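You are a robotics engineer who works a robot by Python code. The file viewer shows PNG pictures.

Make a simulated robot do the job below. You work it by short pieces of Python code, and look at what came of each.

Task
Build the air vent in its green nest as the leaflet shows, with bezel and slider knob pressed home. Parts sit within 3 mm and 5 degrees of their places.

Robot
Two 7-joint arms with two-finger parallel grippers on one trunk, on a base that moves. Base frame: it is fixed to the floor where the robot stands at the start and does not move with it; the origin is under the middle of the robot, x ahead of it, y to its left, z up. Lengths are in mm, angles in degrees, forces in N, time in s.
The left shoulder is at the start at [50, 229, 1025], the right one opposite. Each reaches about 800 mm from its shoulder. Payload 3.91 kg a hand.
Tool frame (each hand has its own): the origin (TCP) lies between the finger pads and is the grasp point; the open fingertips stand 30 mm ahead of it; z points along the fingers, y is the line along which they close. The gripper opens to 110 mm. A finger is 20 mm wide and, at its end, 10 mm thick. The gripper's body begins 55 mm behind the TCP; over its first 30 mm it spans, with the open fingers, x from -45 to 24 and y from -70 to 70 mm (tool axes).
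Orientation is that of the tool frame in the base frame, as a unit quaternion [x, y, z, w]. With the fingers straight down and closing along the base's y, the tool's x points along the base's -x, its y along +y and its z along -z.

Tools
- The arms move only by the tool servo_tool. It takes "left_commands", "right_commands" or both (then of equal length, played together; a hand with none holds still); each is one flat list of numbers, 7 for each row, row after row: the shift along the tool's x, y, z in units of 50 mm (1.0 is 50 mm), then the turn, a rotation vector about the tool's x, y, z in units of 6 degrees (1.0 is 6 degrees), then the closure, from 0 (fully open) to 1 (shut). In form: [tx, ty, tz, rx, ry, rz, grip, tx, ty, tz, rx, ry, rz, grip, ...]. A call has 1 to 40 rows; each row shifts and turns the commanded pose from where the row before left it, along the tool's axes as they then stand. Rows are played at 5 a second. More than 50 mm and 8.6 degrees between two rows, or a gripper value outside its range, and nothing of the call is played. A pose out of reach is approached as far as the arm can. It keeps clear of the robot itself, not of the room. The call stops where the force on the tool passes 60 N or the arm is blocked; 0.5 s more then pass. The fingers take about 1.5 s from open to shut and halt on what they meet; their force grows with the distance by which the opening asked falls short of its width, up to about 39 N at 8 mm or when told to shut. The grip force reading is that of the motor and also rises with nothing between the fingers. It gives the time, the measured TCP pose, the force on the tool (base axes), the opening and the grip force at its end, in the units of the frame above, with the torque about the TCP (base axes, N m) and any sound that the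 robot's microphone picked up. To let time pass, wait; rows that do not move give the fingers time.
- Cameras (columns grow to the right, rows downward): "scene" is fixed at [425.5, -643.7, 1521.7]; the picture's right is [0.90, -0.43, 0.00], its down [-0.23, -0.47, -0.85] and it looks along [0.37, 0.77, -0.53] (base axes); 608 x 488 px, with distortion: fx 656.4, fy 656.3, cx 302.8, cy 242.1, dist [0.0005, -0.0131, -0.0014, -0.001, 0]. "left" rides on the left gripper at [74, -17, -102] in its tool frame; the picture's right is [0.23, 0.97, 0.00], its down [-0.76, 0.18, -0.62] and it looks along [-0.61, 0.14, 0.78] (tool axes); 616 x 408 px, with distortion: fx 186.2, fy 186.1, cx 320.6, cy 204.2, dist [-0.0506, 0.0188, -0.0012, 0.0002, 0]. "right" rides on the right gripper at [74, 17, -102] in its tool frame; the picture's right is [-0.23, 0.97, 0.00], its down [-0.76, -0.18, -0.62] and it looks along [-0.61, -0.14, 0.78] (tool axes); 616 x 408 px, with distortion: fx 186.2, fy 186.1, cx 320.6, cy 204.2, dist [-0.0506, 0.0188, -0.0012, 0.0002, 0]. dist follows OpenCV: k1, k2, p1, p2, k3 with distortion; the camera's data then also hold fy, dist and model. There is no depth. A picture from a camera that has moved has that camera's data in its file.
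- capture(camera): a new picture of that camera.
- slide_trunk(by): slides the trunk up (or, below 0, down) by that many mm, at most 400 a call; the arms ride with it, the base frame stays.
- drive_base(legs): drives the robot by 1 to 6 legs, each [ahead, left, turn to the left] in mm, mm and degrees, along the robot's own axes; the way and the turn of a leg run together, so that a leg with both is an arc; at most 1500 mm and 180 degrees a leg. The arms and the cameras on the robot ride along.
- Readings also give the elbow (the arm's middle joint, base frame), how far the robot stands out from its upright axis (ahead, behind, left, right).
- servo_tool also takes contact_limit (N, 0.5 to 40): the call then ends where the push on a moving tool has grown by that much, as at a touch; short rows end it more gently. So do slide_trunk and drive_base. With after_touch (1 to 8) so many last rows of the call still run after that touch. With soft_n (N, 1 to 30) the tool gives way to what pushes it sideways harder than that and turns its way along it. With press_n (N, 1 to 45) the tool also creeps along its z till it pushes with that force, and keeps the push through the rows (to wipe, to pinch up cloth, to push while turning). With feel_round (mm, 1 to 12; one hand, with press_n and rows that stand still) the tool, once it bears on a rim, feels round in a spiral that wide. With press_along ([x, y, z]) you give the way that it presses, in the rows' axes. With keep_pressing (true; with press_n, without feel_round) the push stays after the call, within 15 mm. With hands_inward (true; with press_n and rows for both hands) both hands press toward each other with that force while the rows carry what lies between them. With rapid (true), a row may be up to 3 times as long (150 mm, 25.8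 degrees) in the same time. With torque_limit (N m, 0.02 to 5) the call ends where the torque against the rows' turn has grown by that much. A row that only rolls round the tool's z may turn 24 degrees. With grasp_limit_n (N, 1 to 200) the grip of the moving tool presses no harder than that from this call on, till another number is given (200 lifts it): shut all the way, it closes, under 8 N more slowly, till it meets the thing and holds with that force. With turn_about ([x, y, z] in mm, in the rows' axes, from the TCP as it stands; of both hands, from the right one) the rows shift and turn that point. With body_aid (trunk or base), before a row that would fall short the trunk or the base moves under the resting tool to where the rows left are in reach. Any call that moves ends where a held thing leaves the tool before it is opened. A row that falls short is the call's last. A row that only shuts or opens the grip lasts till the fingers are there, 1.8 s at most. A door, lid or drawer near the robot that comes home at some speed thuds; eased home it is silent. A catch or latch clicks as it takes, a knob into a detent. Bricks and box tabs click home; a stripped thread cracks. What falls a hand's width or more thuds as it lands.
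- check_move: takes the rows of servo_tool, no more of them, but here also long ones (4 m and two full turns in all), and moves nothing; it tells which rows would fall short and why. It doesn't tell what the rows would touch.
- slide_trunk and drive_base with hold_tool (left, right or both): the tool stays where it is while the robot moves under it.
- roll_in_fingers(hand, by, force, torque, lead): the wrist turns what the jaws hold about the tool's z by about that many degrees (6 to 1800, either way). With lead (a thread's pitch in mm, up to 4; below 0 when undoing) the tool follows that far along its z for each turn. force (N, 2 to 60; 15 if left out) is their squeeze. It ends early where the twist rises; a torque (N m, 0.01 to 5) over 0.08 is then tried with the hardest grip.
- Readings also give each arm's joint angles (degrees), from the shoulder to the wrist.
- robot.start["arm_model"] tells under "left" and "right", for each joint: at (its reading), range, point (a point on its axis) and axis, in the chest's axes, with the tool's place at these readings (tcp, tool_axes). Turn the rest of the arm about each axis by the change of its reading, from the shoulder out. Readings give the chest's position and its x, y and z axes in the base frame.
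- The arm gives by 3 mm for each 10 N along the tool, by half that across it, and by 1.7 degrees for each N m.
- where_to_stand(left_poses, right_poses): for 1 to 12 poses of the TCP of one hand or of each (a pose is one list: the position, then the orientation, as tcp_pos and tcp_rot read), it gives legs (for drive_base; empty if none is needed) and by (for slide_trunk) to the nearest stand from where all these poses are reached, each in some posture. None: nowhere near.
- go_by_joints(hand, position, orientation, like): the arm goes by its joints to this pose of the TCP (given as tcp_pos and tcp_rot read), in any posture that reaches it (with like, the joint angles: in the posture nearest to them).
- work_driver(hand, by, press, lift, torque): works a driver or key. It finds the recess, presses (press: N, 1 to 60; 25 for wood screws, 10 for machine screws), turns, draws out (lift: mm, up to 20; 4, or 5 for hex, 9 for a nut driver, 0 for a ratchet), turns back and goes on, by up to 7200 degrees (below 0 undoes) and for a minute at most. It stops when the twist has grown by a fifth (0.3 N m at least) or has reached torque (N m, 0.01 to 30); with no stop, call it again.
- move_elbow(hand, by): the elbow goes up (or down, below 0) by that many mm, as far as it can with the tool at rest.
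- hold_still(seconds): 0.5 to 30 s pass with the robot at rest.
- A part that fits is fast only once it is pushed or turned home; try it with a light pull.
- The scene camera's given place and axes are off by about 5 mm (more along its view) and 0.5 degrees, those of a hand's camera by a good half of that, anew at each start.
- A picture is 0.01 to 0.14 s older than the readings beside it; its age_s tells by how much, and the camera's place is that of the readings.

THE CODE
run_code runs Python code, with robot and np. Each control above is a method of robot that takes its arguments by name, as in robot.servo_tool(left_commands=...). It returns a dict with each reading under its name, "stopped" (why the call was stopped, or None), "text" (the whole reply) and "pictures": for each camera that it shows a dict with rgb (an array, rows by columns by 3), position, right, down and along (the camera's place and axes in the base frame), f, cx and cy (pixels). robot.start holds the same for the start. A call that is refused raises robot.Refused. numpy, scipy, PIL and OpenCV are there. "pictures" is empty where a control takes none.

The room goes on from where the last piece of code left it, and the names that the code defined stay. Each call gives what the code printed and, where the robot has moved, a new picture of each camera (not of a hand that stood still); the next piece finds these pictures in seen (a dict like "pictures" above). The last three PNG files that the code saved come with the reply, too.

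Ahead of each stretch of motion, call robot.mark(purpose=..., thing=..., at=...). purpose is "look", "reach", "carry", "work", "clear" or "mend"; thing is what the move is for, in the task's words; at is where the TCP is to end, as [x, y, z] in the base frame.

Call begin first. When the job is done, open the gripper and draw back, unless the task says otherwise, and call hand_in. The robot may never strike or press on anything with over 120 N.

Request:
begin()

```text
The code runs in /workdir/runs/start0.
time: 0.0
left_tcp_pos: [359.7, 210.0, 1159.3]
left_tcp_rot: [-0.001, 1.0, 0.0, -0.001]
left_wrist_force: [-0.1, -0.1, -0.4]
left_moment: [0.03, 0.04, -0.01]
left_finger_gap: 110.2
left_grip_force: 0.0
left_joint angles: [140.7, 43.2, -96.2, 93.2, 130.7, -115.2, 57.5]
left_elbow: [202.6, 427.2, 1210.8]
right_tcp_pos: [398.9, -122.1, 1123.5]
right_tcp_rot: [0.0, 1.0, 0.001, 0.0]
right_wrist_force: [-0.6, -0.1, 0.5]
right_moment: [-0.01, 0.01, 0.0]
right_finger_gap: 110.0
right_grip_force: 0.2
right_joint angles: [122.1, 29.5, -79.3, 88.6, -60.0, 115.2, -111.4]
right_elbow: [286.6, -367.9, 1175.0]
trunk travel left (down, up): [-245.0, 258.0]
robot x, y, heading: [-2.7, 0.3, -0.1]
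stands out: [443.0, 295.0, 492.0, 431.0]
chest position: [-0.2, 0.6, 1024.7]
chest axes: [[1.0, 0.0, 0.0], [0.0, 1.0, 0.0], [0.0, 0.0, 1.0]]
at 0 s; pictures: scene, right, left
```

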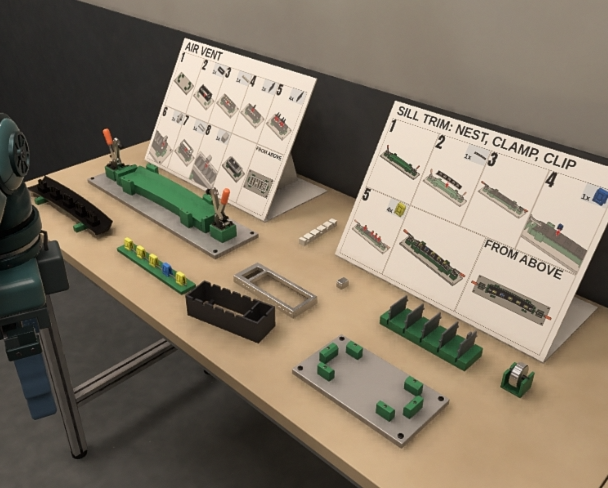

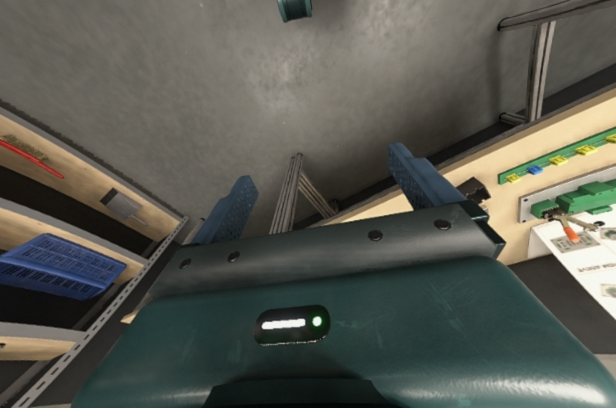

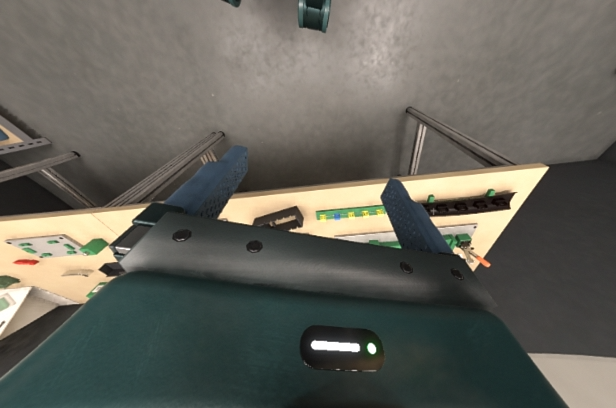

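```python
from PIL import Image
import cv2
print(robot.start.keys())
for k,v in robot.start['pictures'].items():
    print(k,{a:(b if a!='rgb' else b.shape) for a,b in v.items()})
print(robot.start['arm_model'])
def crop(p,box,s,name):
    im=Image.fromarray(p['rgb'] if isinstance(p,dict) else p).crop(box)
    im=im.resize((int(im.width*s),int(im.height*s)),Image.BICUBIC); im.save(name)
sc=robot.start['pictures']['scene']
crop(sc,(135,25,335,230),5,'a.png')
crop(sc,(170,200,400,360),5,'b.png')
crop(sc,(280,280,560,460),4,'c.png')
```

```text
dict_keys(['stopped', 'text', 'time', 'left_tcp_pos', 'left_tcp_rot', 'left_wrist_force', 'left_moment', 'left_finger_gap', 'left_grip_force', 'left_joint angles', 'left_elbow', 'right_tcp_pos', 'right_tcp_rot', 'right_wrist_force', 'right_moment', 'right_finger_gap', 'right_grip_force', 'right_joint angles', 'right_elbow', 'trunk travel left (down, up)', 'robot x, y, heading', 'stands out', 'chest position', 'chest axes', 'pictures', 'arm_model'])
scene {'position': array([ 425.5, -643.7, 1521.7]), 'right': array([ 0.9026, -0.4305,  0.    ]), 'down': array([-0.2264, -0.4746, -0.8506]), 'along': array([ 0.3661,  0.7677, -0.5258]), 'f': 656.4, 'cx': 302.8, 'cy': 242.1, 'fy': 656.3, 'dist': array([ 0.0005, -0.0131, -0.0014, -0.001 ,  0.    ]), 'model': 'radial', 'age_s': 0.097, 'rgb': (488, 608, 3)}
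right {'position': array([ 323.9, -105.3, 1225.9]), 'right': array([2.292e-01, 9.734e-01, 5.000e-04]), 'down': array([ 0.7612, -0.1795,  0.6233]), 'along': array([ 0.6067, -0.1425, -0.7821]), 'f': 186.2, 'cx': 320.6, 'cy': 204.2, 'fy': 186.1, 'dist': array([-0.0506,  0.0188, -0.0012,  0.0002,  0.    ]), 'model': 'radial', 'age_s': 0.111, 'rgb': (408, 616, 3)}
left {'position': array([ 286.3,  193.2, 1261.7]), 'right': array([-0.2296,  0.9733, -0.0017]), 'down': array([0.7608, 0.1806, 0.6233]), 'along': array([ 0.6069,  0.1419, -0.782 ]), 'f': 186.2, 'cx': 320.6, 'cy': 204.2, 'fy': 186.1, 'dist': array([-0.0506,  0.0188, -0.0012,  0.0002,  0.    ]), 'model': 'radial', 'age_s': 0.101, 'rgb': (408, 616, 3)}
{'left': {'at': [140.74, 43.22, -96.21, 93.23, 130.65, -115.17, 57.47], 'range': [[-66.0, 170.0], [-23.0, 147.0], [-147.0, 147.0], [2.0, 144.0], [-164.0, 164.0], [-115.0, 115.0], [-172.0, 172.0]], 'point': [[50.0, 164.6, 0.0], [50.0, 229.0, 0.0], [92.9, 292.7, 52.5], [203.3, 426.8, 184.1], [259.9, 366.5, 236.8], [359.4, 211.1, 323.7], [359.4, 211.0, 268.7]], 'axis': [[0.0, -1.0, 0.0], [-0.7743, 0.0, 0.6329], [-0.4612, -0.6848, -0.5642], [0.7229, 0.0788, -0.6865], [-0.4878, 0.7619, -0.4262], [-0.8422, -0.5391, 0.0002], [-0.0003, 0.001, 1.0]], 'slides': [False, False, False, False, False, False, False], 'tcp': [359.5, 210.9, 133.7], 'tool_axes': [[-1.0, -0.0017, -0.0003], [-0.0017, 1.0, -0.001], [0.0003, -0.001, -1.0]]}, 'right': {'at': [122.1, 29.51, -79.33, 88.6, -60.02, 115.16, -111.35], 'range': [[-66.0, 170.0], [-23.0, 147.0], [-147.0, 147.0], [2.0, 144.0], [-164.0, 164.0], [-115.0, 115.0], [-172.0, 172.0]], 'point': [[50.0, -164.6, 0.0], [50.0, -229.0, 0.0], [118.6, -274.8, 43.0], [284.8, -364.6, 151.6], [331.0, -293.9, 201.5], [398.2, -122.0, 288.3], [398.2, -122.0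, 233.3]], 'axis': [[0.0, -1.0, 0.0], [0.5314, 0.0, -0.8471], [0.7372, -0.4926, 0.4625], [-0.5995, -0.1611, 0.784], [0.3296, 0.8429, 0.4252], [-0.9313, 0.3641, 0.0001], [0.0, 0.0001, -1.0]], 'slides': [False, False, False, False, False, False, False], 'tcp': [398.2, -122.0, 98.3], 'tool_axes': [[-1.0, 0.0, 0.0], [0.0, 1.0, 0.0001], [0.0, 0.0001, -1.0]]}}
at 0 s; pictures: a.png, b.png, c.png
```

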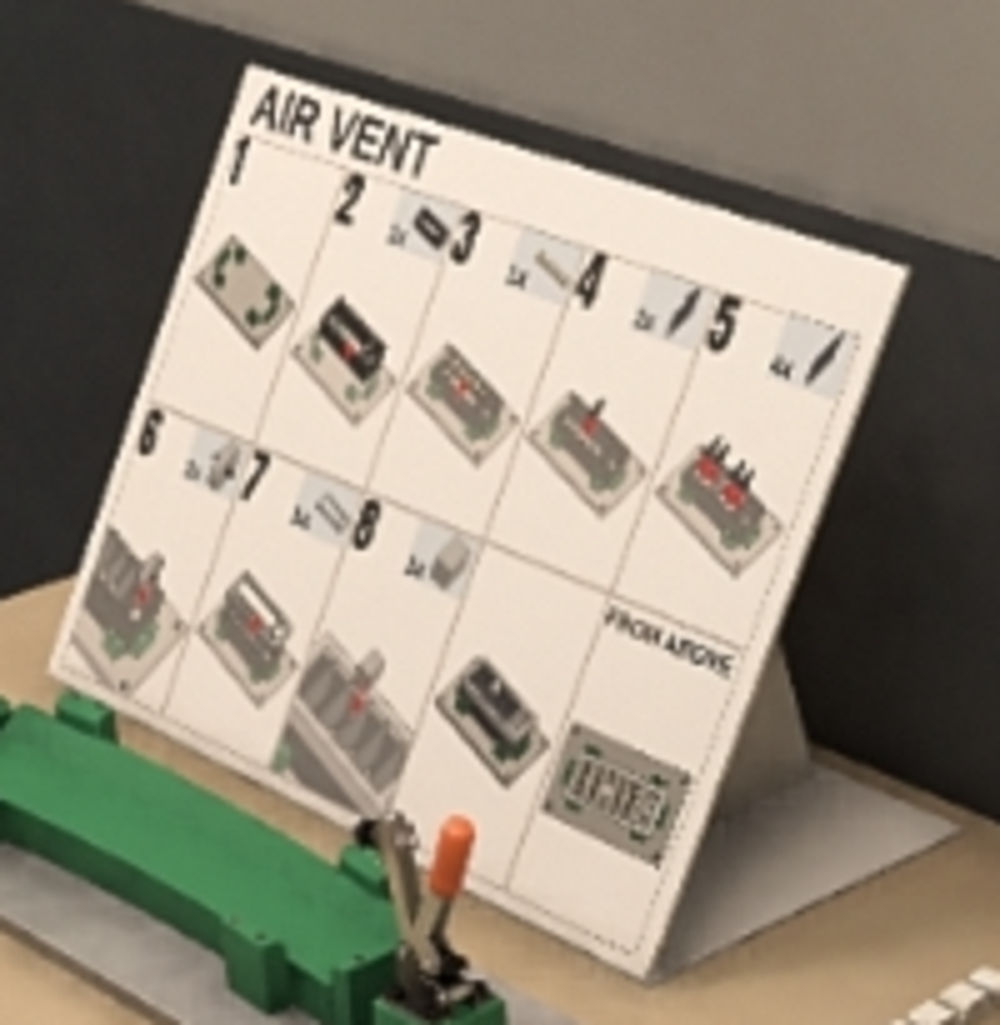

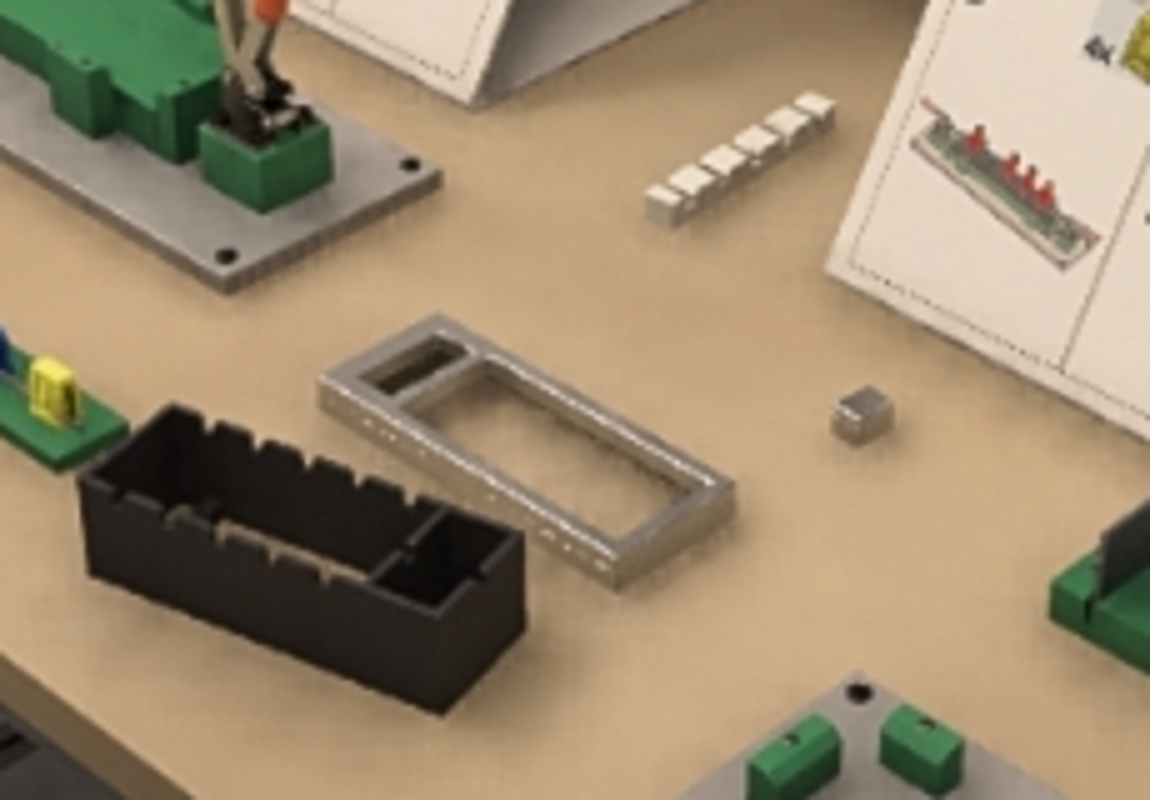

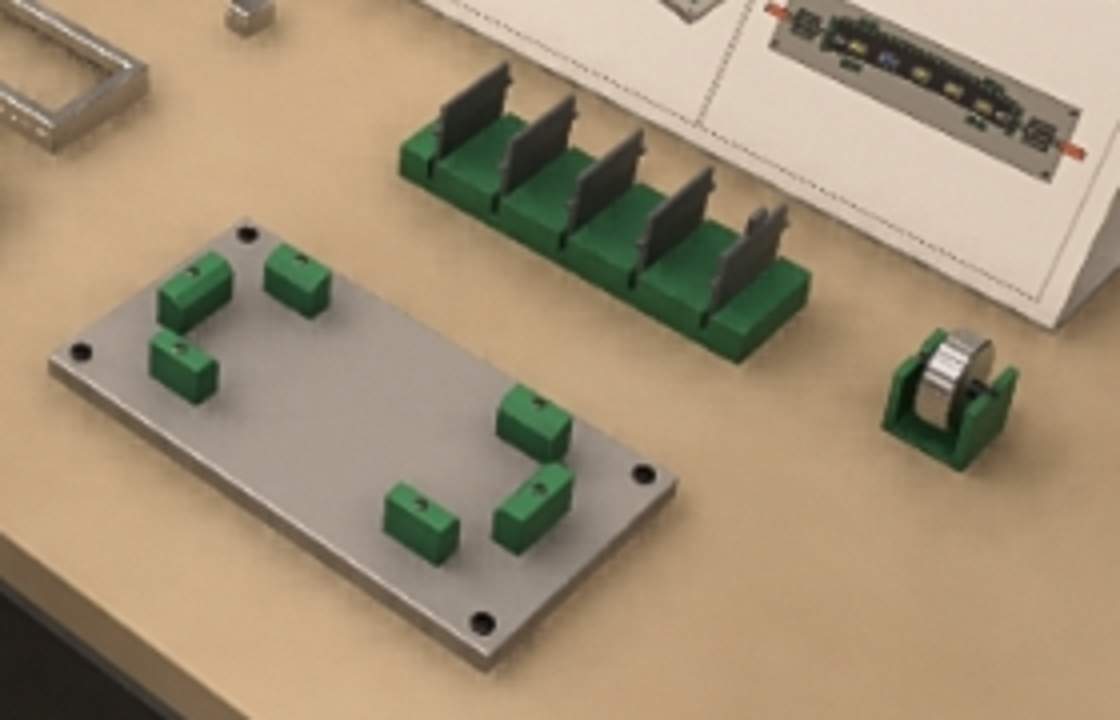

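```python
from scipy.spatial.transform import Rotation as Rot
def Kd(p): return np.array([[p['f'],0,p['cx']],[0,p['fy'],p['cy']],[0,0,1.]]),np.array(p['dist'],float)
def camR(p):
    M=np.stack([p['right'],p['down'],p['along']],1); u,s,vt=np.linalg.svd(M); return u@vt
def ray(p,uv):
    K,d=Kd(p); n=cv2.undistortPointsIter(np.array(uv,float).reshape(-1,1,2),K,d,None,None,(3,100,1e-10)).reshape(-1,2)
    v=np.c_[n,np.ones(len(n))]@camR(p).T
    return v/np.linalg.norm(v,axis=1)[:,None]
def onz(p,uv,z):
    v=ray(p,uv); o=np.array(p['position']); return o+v*((z-o[2])/v[:,2])[:,None]
def proj(p,X):
    K,d=Kd(p); Xc=(np.array(X,float).reshape(-1,3)-p['position'])@camR(p)
    return cv2.projectPoints(Xc,np.zeros(3),np.zeros(3),K,d)[0].reshape(-1,2)
def tri(obs):
    A=np.zeros((3,3));b=np.zeros(3)
    for p,uv in obs:
        v=ray(p,uv)[0];M=np.eye(3)-np.outer(v,v);A+=M;b+=M@p['position']
    X=np.linalg.solve(A,b); return X,[np.round(proj(p,X)[0]-uv,1) for p,uv in obs]
def cap(cam,n=4):
    ps=[robot.capture(camera=cam)['pictures'][cam] for i in range(n)]
    p=dict(ps[-1]); p['f32']=np.mean([q['rgb'].astype(np.float32) for q in ps],0); p['rgb']=np.clip(p['f32']+.5,0,255).astype(np.uint8); return p
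np.set_printoptions(precision=2,suppress=True,linewidth=160)
import time
t=time.time()
S0=cap('scene',12); L0=cap('left',6); R0=cap('right',6)
print(time.time()-t)
from PIL import ImageDraw
def zoom(p,box,s,name,gam=1.0,pts=None,grid=10,lines=None):
    a=p['f32'] if 'f32' in p else p['rgb'].astype(np.float32)
    a=255*(a/255.)**gam
    x0,y0,x1,y1=box
    M=np.array([[1/s,0,x0-0.5+0.5/s],[0,1/s,y0-0.5+0.5/s]])
    b=cv2.warpAffine(a.astype(np.float32),M,(int((x1-x0)*s),int((y1-y0)*s)),flags=cv2.INTER_CUBIC|cv2.WARP_INVERSE_MAP)
    im=Image.fromarray(np.clip(b,0,255).astype(np.uint8)); d=ImageDraw.Draw(im)
    f=lambda u,v:((u-x0+.5)*s-.5,(v-y0+.5)*s-.5)
    if grid:
        for u in range(int(np.ceil(x0/grid))*grid,x1,grid):
            X=f(u,0)[0]; d.line([X,0,X,8],fill=(0,255,255)); d.text((X+2,8),str(u),fill=(0,255,255))
            for v in range(int(np.ceil(y0/grid))*grid,y1,grid):
                Y=f(0,v)[1]; d.rectangle([X-.5,Y-.5,X+.5,Y+.5],fill=(0,255,255))
        for v in range(int(np.ceil(y0/grid))*grid,y1,grid):
            Y=f(0,v)[1]; d.line([0,Y,8,Y],fill=(0,255,255)); d.text((10,Y-5),str(v),fill=(0,255,255))
    if pts is not None:
        for u,v in pts:
            X,Y=f(u,v); d.ellipse([X-2,Y-2,X+2,Y+2],outline=(255,0,0))
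    if lines is not None:
        for l in lines:
            d.line([f(*q) for q in l],fill=(255,0,0))
    im.save(name)
zoom(L0,(220,170,560,300),4,'a.png')
zoom(L0,(0,190,200,330),6,'b.png')
zoom(S0,(20,110,280,310),5,'c.png')
```

```text
15.143550157546997
at 0 s; pictures: a.png, b.png, c.png
```

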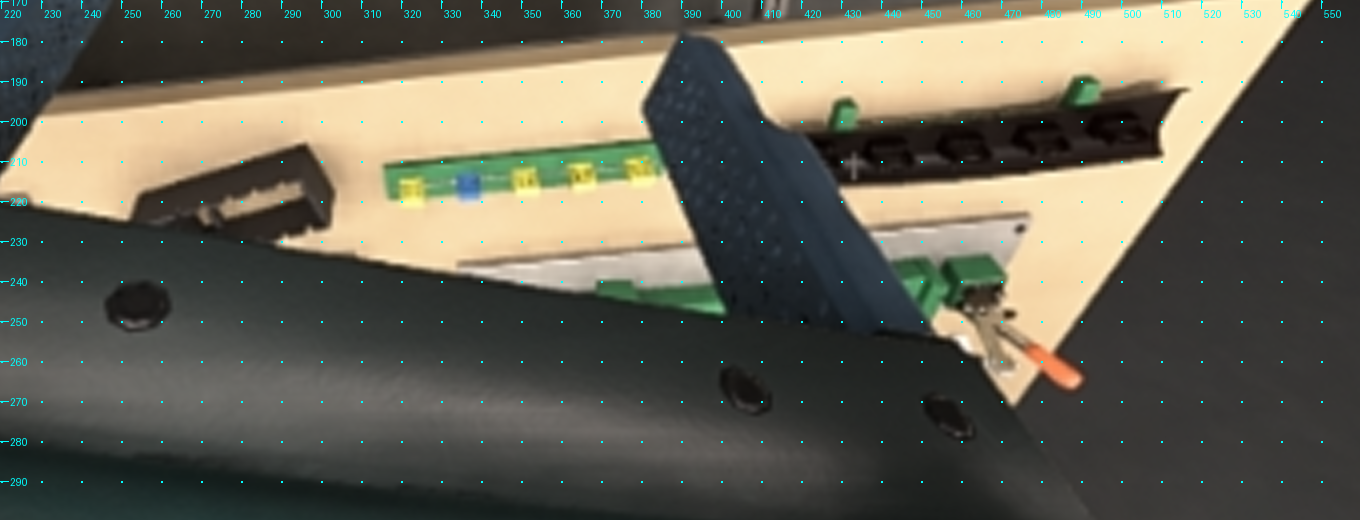

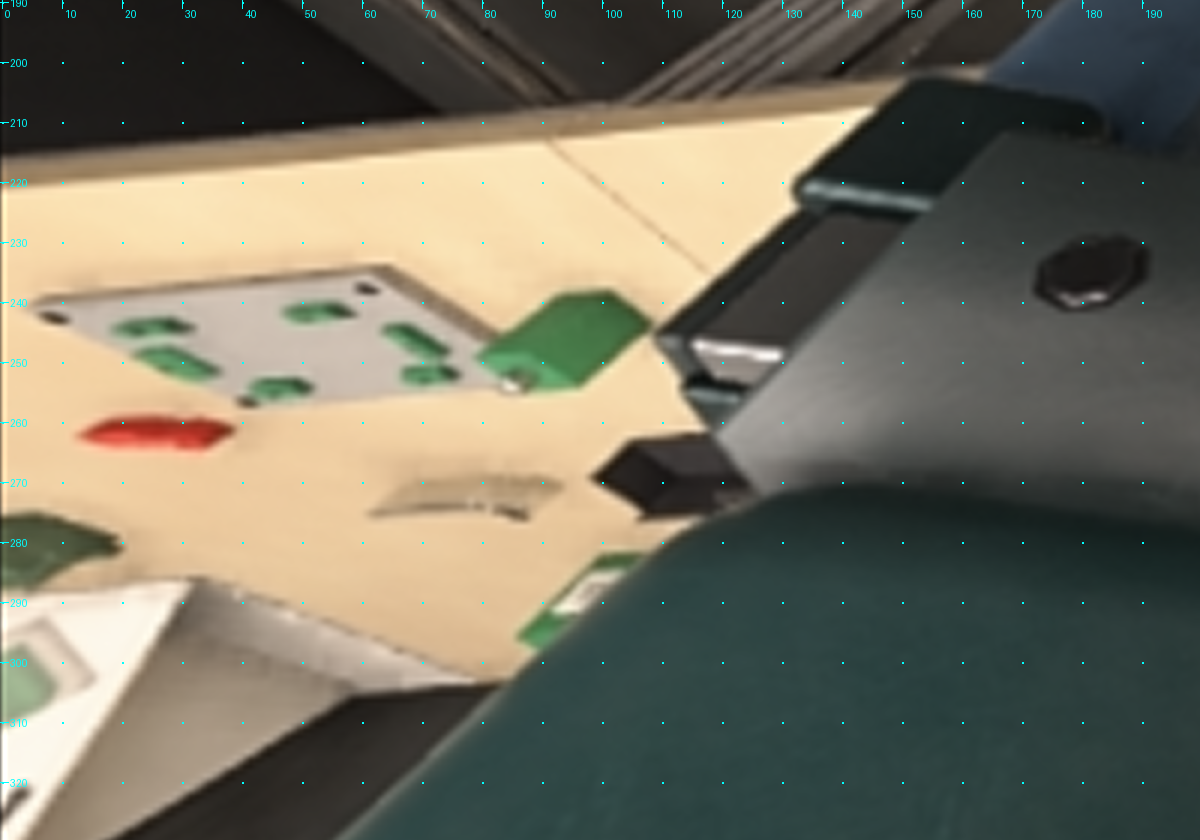

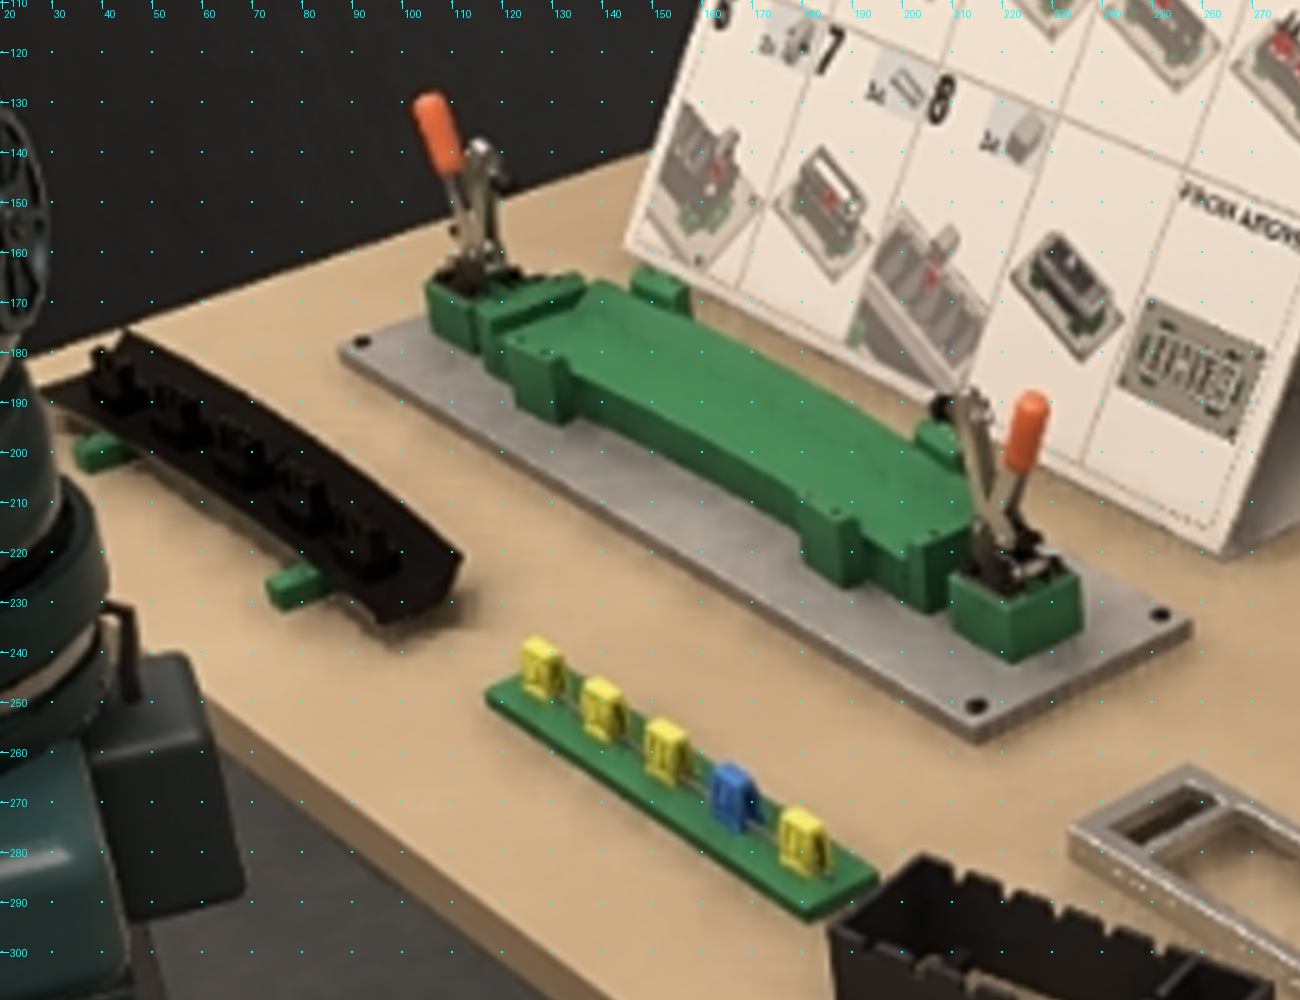

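```python
print(tri([(S0,(92,178)),(L0,(474.7,226.7))]))
print(tri([(S0,(181,291)),(L0,(316,211.5))]))
print(tri([(S0,(166,264.5)),(L0,(337,217.5))]))
print(tri([(S0,(105.3,129.5)),(L0,(488.5,265))]))
zoom(R0,(460,110,616,330),5,'a.png')
zoom(S0,(135,25,335,230),6,'b.png')
zoom(S0,(170,200,400,360),6,'c.png',gam=0.7)
```

```text
(array([567.91, 742.7 , 873.98]), [array([-0.4,  1.2]), array([0.4, 0.9])])
(array([626.3 , 259.7 , 864.27]), [array([-0.7,  1.2]), array([0.1, 0.8])])
(array([618.36, 318.01, 884.41]), [array([-0.9,  1.6]), array([0.2, 1.2])])
(array([615.99, 754.9 , 975.13]), [array([-0.1,  1.4]), array([0.7, 1.1])])
at 0 s; pictures: a.png, b.png, c.png
```

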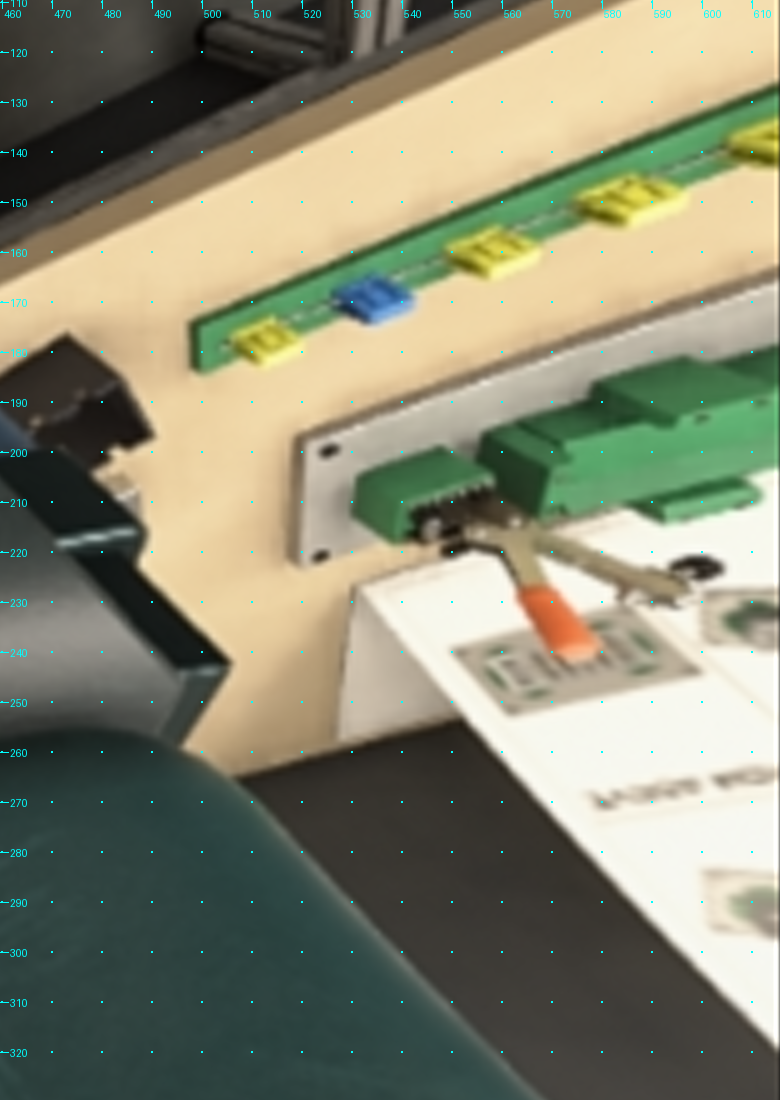

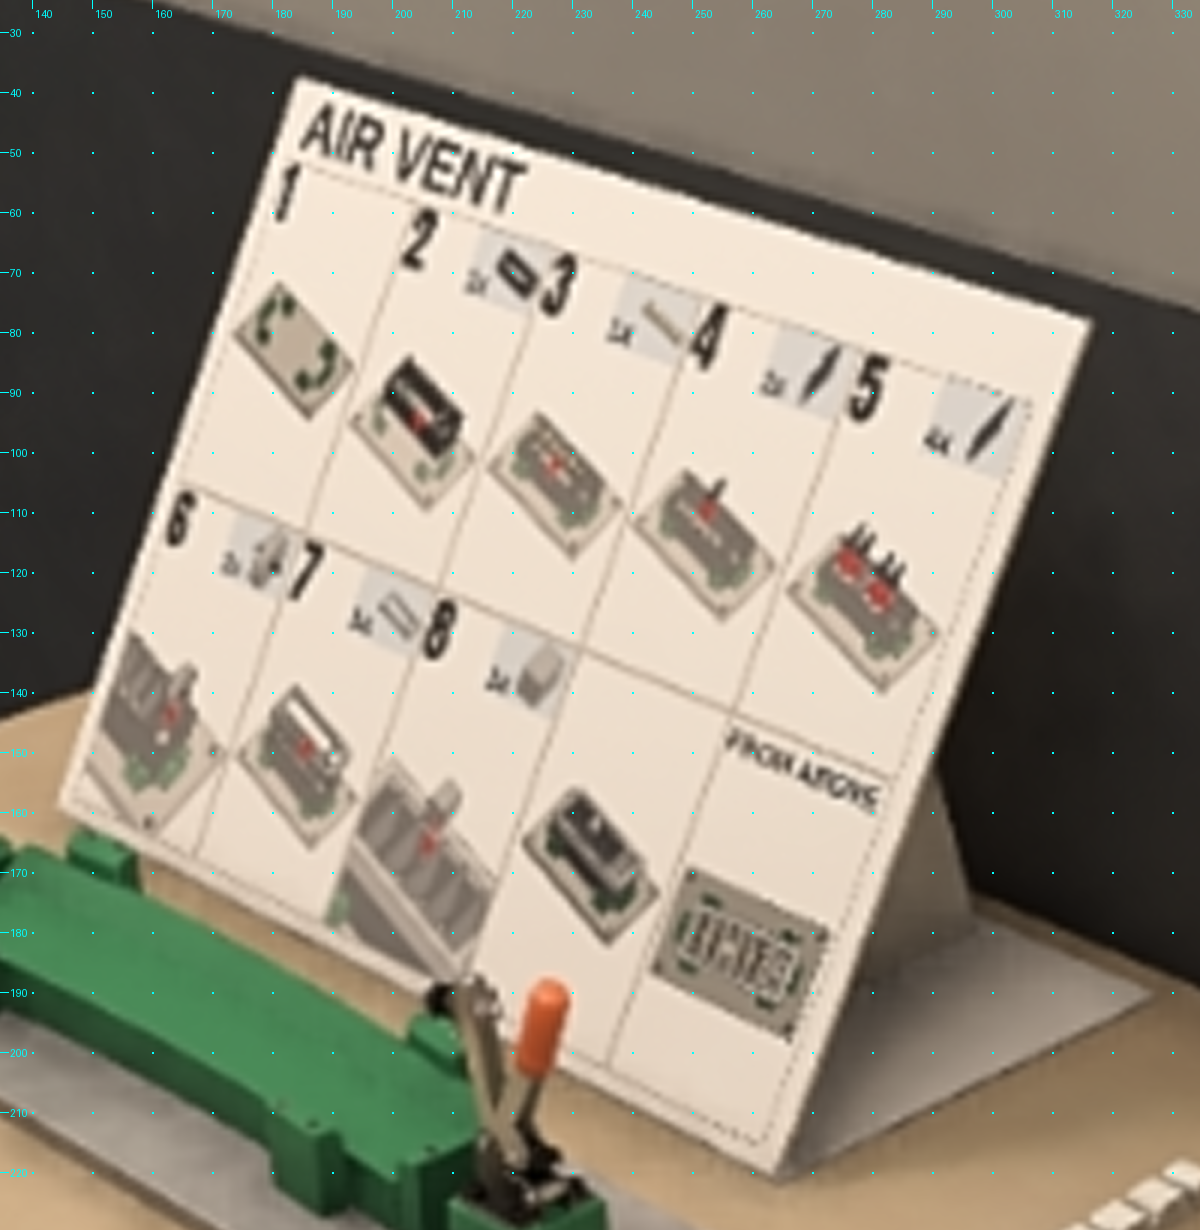

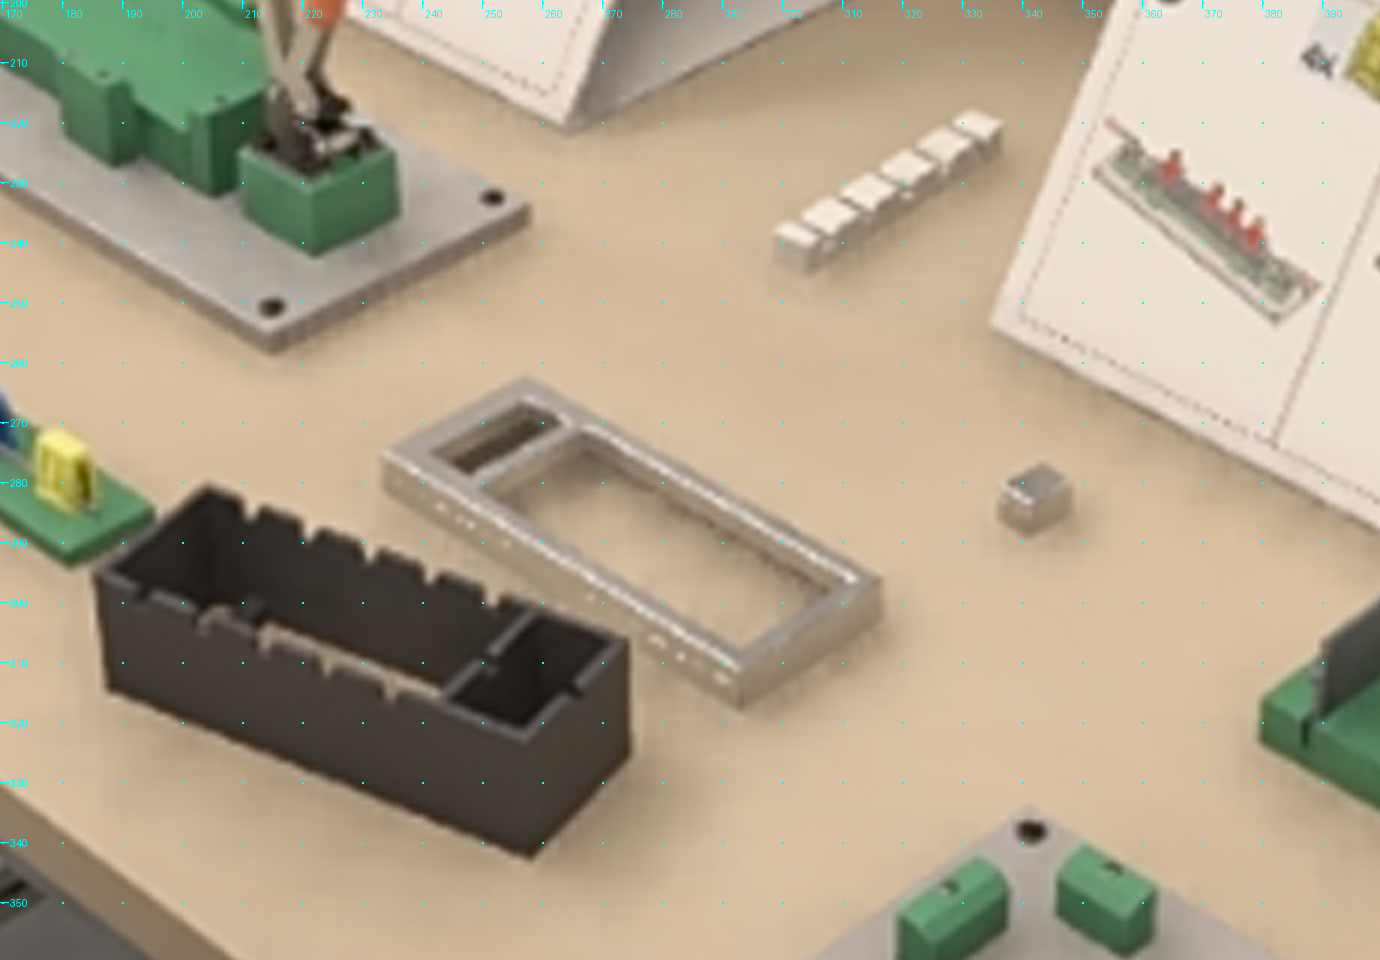

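```python
print(tri([(S0,(214.8,250.8)),(R0,(525.4,199.7))]))
print(tri([(S0,(251.7,232.4)),(R0,(523.7,220.8))]))
print(tri([(S0,(166,264.5)),(L0,(337,217.5)),(R0,(537.5,171.5))]))
def ortho(p,z,xr,yr,s,name,gam=1.0,grid=20,pts=None,lines=None,gain=1.0):
    # picture up = +x, picture left = +y
    xs=xr[1]-(np.arange(int((xr[1]-xr[0])*s))+.5)/s; ys=yr[1]-(np.arange(int((yr[1]-yr[0])*s))+.5)/s
    Y,X=np.meshgrid(ys,xs); P=np.stack([X,Y,np.full_like(X,z)],-1).reshape(-1,3)
    uv=fproj(p,P).reshape(X.shape+(2,)).astype(np.float32)
    a=p['f32'] if 'f32' in p else p['rgb'].astype(np.float32); a=(255*(np.clip(a*gain,0,255)/255.)**gam).astype(np.float32)
    b=cv2.remap(a,uv[...,0],uv[...,1],cv2.INTER_CUBIC)
    im=Image.fromarray(np.clip(b,0,255).astype(np.uint8)); d=ImageDraw.Draw(im)
    f=lambda x,y:((yr[1]-y)*s-.5,(xr[1]-x)*s-.5)
    if grid:
        for x in range(int(np.ceil(xr[0]/grid))*grid,int(xr[1]),grid):
            d.text((2,f(x,0)[1]-5),str(x),fill=(0,255,255))
            for y in range(int(np.ceil(yr[0]/grid))*grid,int(yr[1]),grid):
                u,v=f(x,y); d.rectangle([u-.5,v-.5,u+.5,v+.5],fill=(0,255,255))
        for y in range(int(np.ceil(yr[0]/grid))*grid,int(yr[1]),grid): d.text((f(0,y)[0]-8,2),str(y),fill=(0,255,255))
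    if pts is not None:
        for q in pts:
            u,v=f(q[0],q[1]); d.ellipse([u-2,v-2,u+2,v+2],outline=(255,0,0))
    if lines is not None:
        for l in lines: d.line([f(q[0],q[1]) for q in l],fill=(255,0,0))
    if name: im.save(name)
    return im
def fproj(p,P):
    Xc=(np.asarray(P,float).reshape(-1,3)-p['position'])@camR(p); z=np.maximum(Xc[:,2],1e-3); x=Xc[:,0]/z;y=Xc[:,1]/z
    k1,k2,p1,p2,k3=p['dist']; r2=x*x+y*y; g=1+k1*r2+k2*r2*r2
    return np.clip(np.c_[p['f']*(x*g+2*p1*x*y+p2*(r2+2*x*x))+p['cx'],p['fy']*(y*g+p1*(r2+2*y*y)+2*p2*x*y)+p['cy']],-1e4,1e4)
ortho(S0,860,(500,1100),(-400,800),1.2,'a.png',grid=50)
H=cv2.getPerspectiveTransform(np.float32([[184,37.3],[317,78],[264.3,220.7],[144,158.5]]),np.float32([[0,0],[1400,0],[1400,1000],[0,1000]]))
Image.fromarray(cv2.warpPerspective(S0['rgb'],H,(1400,1000),flags=cv2.INTER_CUBIC)).save('b.png')
zoom(S0,(370,285,545,405),8,'c.png',gam=0.7)
print(onz(S0,[[264.3,220.7],[144,158.5],[335,253.5],[543,362]],860))
```

```text
(array([716.98, 344.58, 865.3 ]), [array([-0. ,  3.9]), array([3.4, 1.7])])
(array([803.74, 378.07, 863.58]), [array([0.2, 4.1]), array([3.4, 1.8])])
(array([619.38, 317.66, 879.14]), [array([0. , 4.1]), array([-0.2,  0.1]), array([4.4, 1.4])])
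[[ 851.4   430.28  860.  ]
 [ 705.64  833.1   860.  ]
 [ 923.05  260.06  860.  ]
 [1061.91 -136.07  860.  ]]
at 0 s; pictures: a.png, b.png, c.png
```

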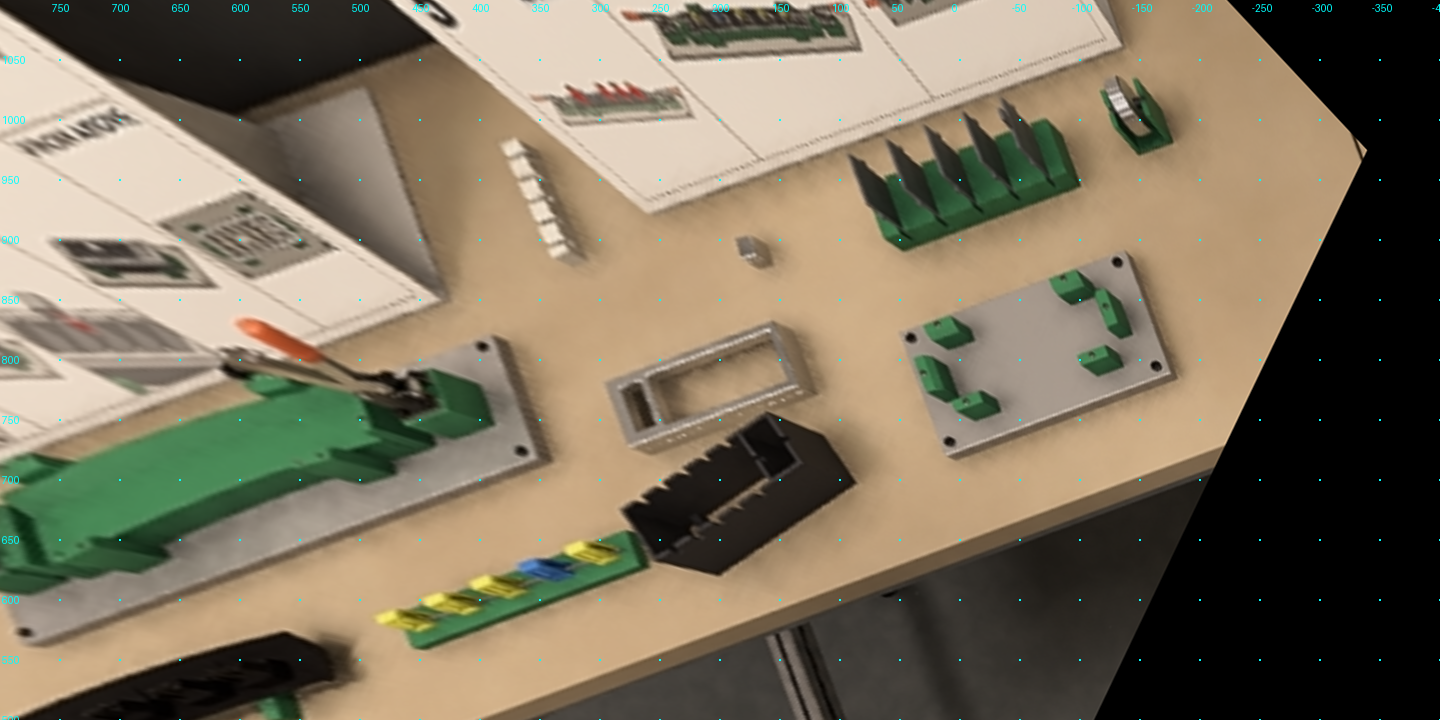

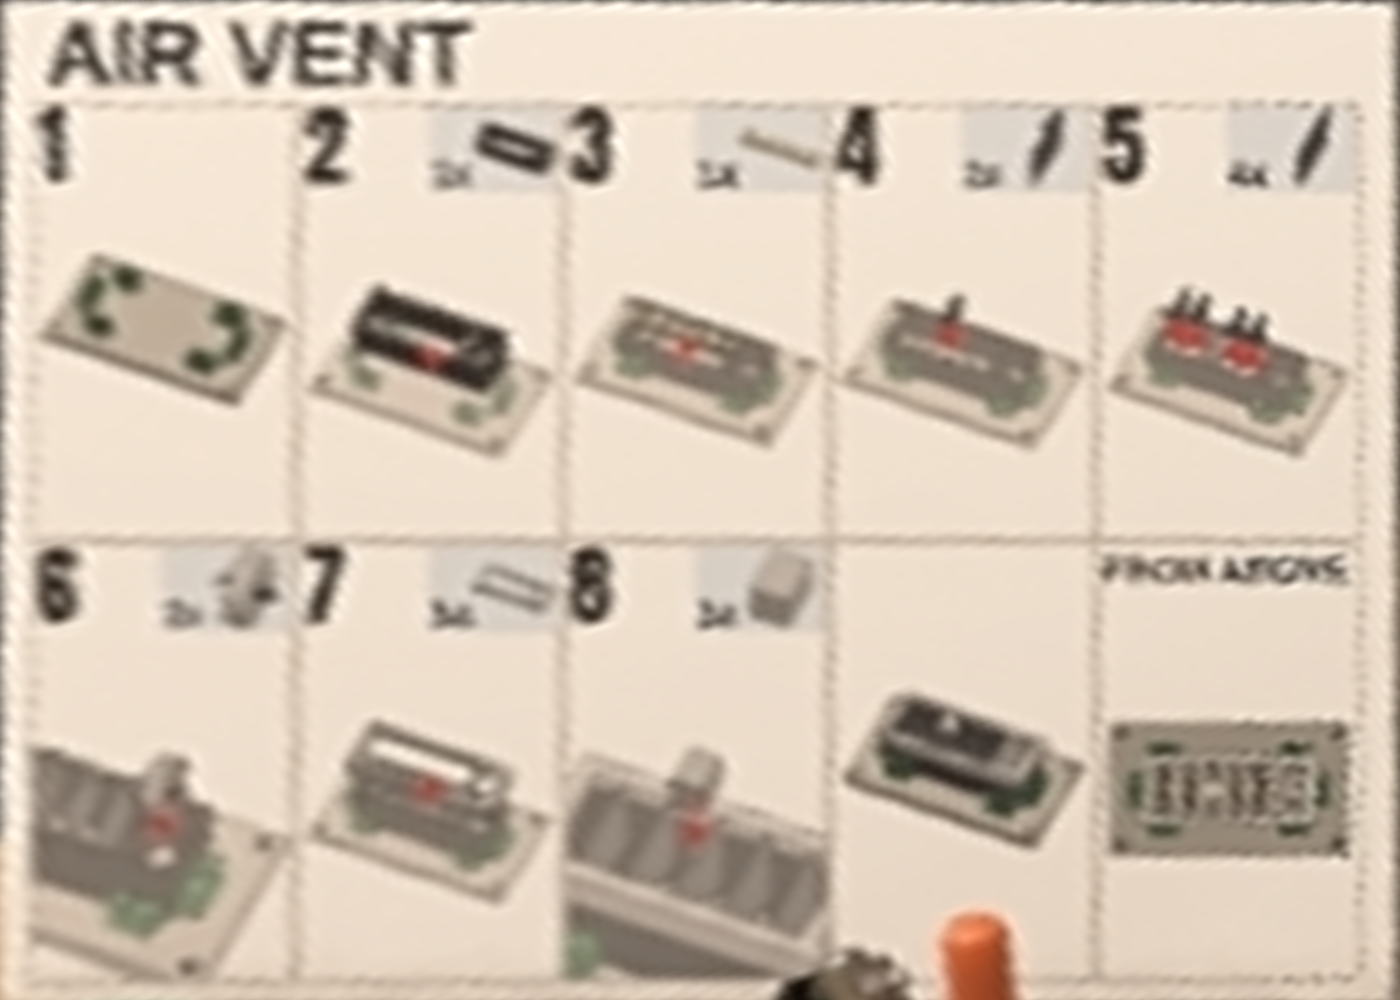

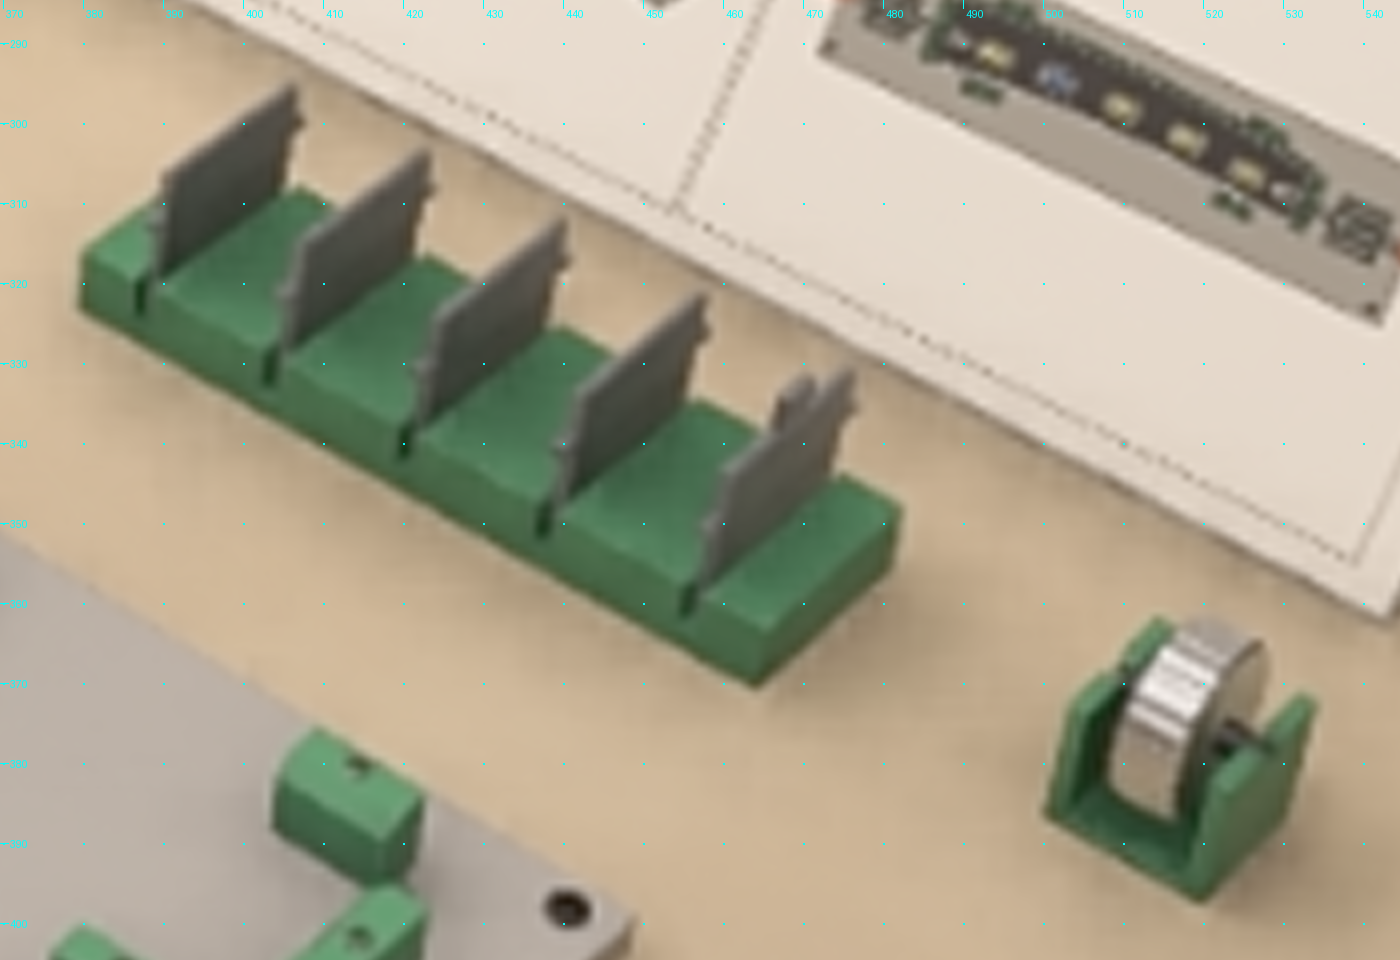

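```python
TH=np.radians(19.6); RB=Rot.from_euler('z',TH).as_matrix()
toB=lambda X:np.asarray(X,float)@RB
toW=lambda X:np.asarray(X,float)@RB.T
print('legs',toB(onz(S0,[[80,457]],0)),toB(onz(L0,[[220,133],[410,108],[78,154],[314,28],[232,5]],0)),toB(onz(R0,[[298,153],[505,118],[500,22],[295,20]],0)))
print('wheel',onz(L0,[[314,30],[232,5]],50),onz(R0,[[295,22]],50))
print('edge',toB(onz(S0,[[62,249],[170,332],[208,359]],860)))
print('housing bottom',toB(onz(S0,[[187.3,314.5],[258,342.5],[274.5,325]],860)))
for z in (895,900,905): print('housing top',z,toB(onz(S0,[[185,294.7],[257.3,323.2],[274.2,305.8],[204,280.3]],z)))
print('bezel bottom',toB(onz(S0,[[233.3,281.5],[293,317.8],[316.5,302.3]],860)))
print('bezel top',toB(onz(S0,[[233,275.3],[293,311.3],[316.5,296],[257,262.3]],874)))
print('bar',toB(onz(S0,[[298.5,238.2],[304,241],[336.5,220.3],[331.3,217.7]],869)))
print('knob',toB(onz(S0,[[336.3,280.8],[341,283.5],[348.3,279.5],[343,276.8]],872)))
print('vanes',toB(onz(S0,[[390,306.5],[406.5,295.3],[406,314.5],[423,303.3],[423.5,323.8],[440,312],[441,333.5],[457.5,321.5],[459.5,343],[476,330.5]],895)))
print('rack',toB(onz(S0,[[379.5,323],[464,370.5],[481,354.5]],860)))
zoom(S0,(280,325,460,455),7,'a.png',gam=0.9)
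zoom(S0,(178,272,282,350),12,'b.png',gam=0.5)
zoom(L0,(0,0,616,260),2.4,'c.png',gam=0.8,grid=50)
```

```text
legs [[639.96 610.56   0.  ]] [[  650.27  -633.82     0.  ]
 [  634.19   610.08     0.  ]
 [  676.01 -1744.23     0.  ]
 [  205.91    64.56     0.  ]
 [   83.37  -313.14     0.  ]] [[ 624.84 -622.77    0.  ]
 [1139.49  615.21    0.  ]
 [ 620.31  591.09    0.  ]
 [  77.18 -228.97    0.  ]]
wheel [[ 183.85  133.9    50.  ]
 [ 187.65 -248.79   50.  ]] [[ 162.97 -188.43   50.  ]]
edge [[ 605.21  309.84  860.  ]
 [ 605.84  -35.51  860.  ]
 [ 608.99 -127.36  860.  ]]
housing bottom [[ 651.73  -18.72  860.  ]
 [ 686.51 -152.05  860.  ]
 [ 733.42 -138.9   860.  ]]
housing top 895 [[ 655.41  -13.03  895.  ]
 [ 688.97 -149.59  895.  ]
 [ 736.57 -135.99  895.  ]
 [ 701.83   -2.58  895.  ]]
housing top 900 [[ 651.65  -18.9   900.  ]
 [ 684.95 -154.38  900.  ]
 [ 732.17 -140.89  900.  ]
 [ 697.71   -8.53  900.  ]]
housing top 905 [[ 647.9   -24.77  905.  ]
 [ 680.93 -159.16  905.  ]
 [ 727.76 -145.78  905.  ]
 [ 693.58  -14.49  905.  ]]
bezel bottom [[ 764.58   -0.02  860.  ]
 [ 767.06 -146.63  860.  ]
 [ 823.77 -144.75  860.  ]]
bezel top [[ 763.97   -1.14  874.  ]
 [ 766.43 -147.42  874.  ]
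 [ 822.72 -145.55  874.  ]
 [ 820.59   -0.05  874.  ]]
bar [[ 936.99   11.98  869.  ]
 [ 937.17   -2.65  869.  ]
 [1038.97    6.94  869.  ]
 [1039.36   21.45  869.  ]]
knob [[ 880.33 -137.38  872.  ]
 [ 880.08 -148.48  872.  ]
 [ 897.81 -149.41  872.  ]
 [ 897.44 -137.48  872.  ]]
vanes [[ 863.41 -265.97  895.  ]
 [ 905.37 -266.28  895.  ]
 [ 864.85 -296.14  895.  ]
 [ 906.69 -297.73  895.  ]
 [ 865.29 -328.8   895.  ]
 [ 907.03 -329.71  895.  ]
 [ 864.95 -360.78  895.  ]
 [ 906.26 -362.18  895.  ]
 [ 866.02 -392.33  895.  ]
 [ 907.57 -393.83  895.  ]]
rack [[ 855.31 -254.2   860.  ]
 [ 856.68 -411.41  860.  ]
 [ 904.42 -410.15  860.  ]]
at 0 s; pictures: a.png, b.png, c.png
```

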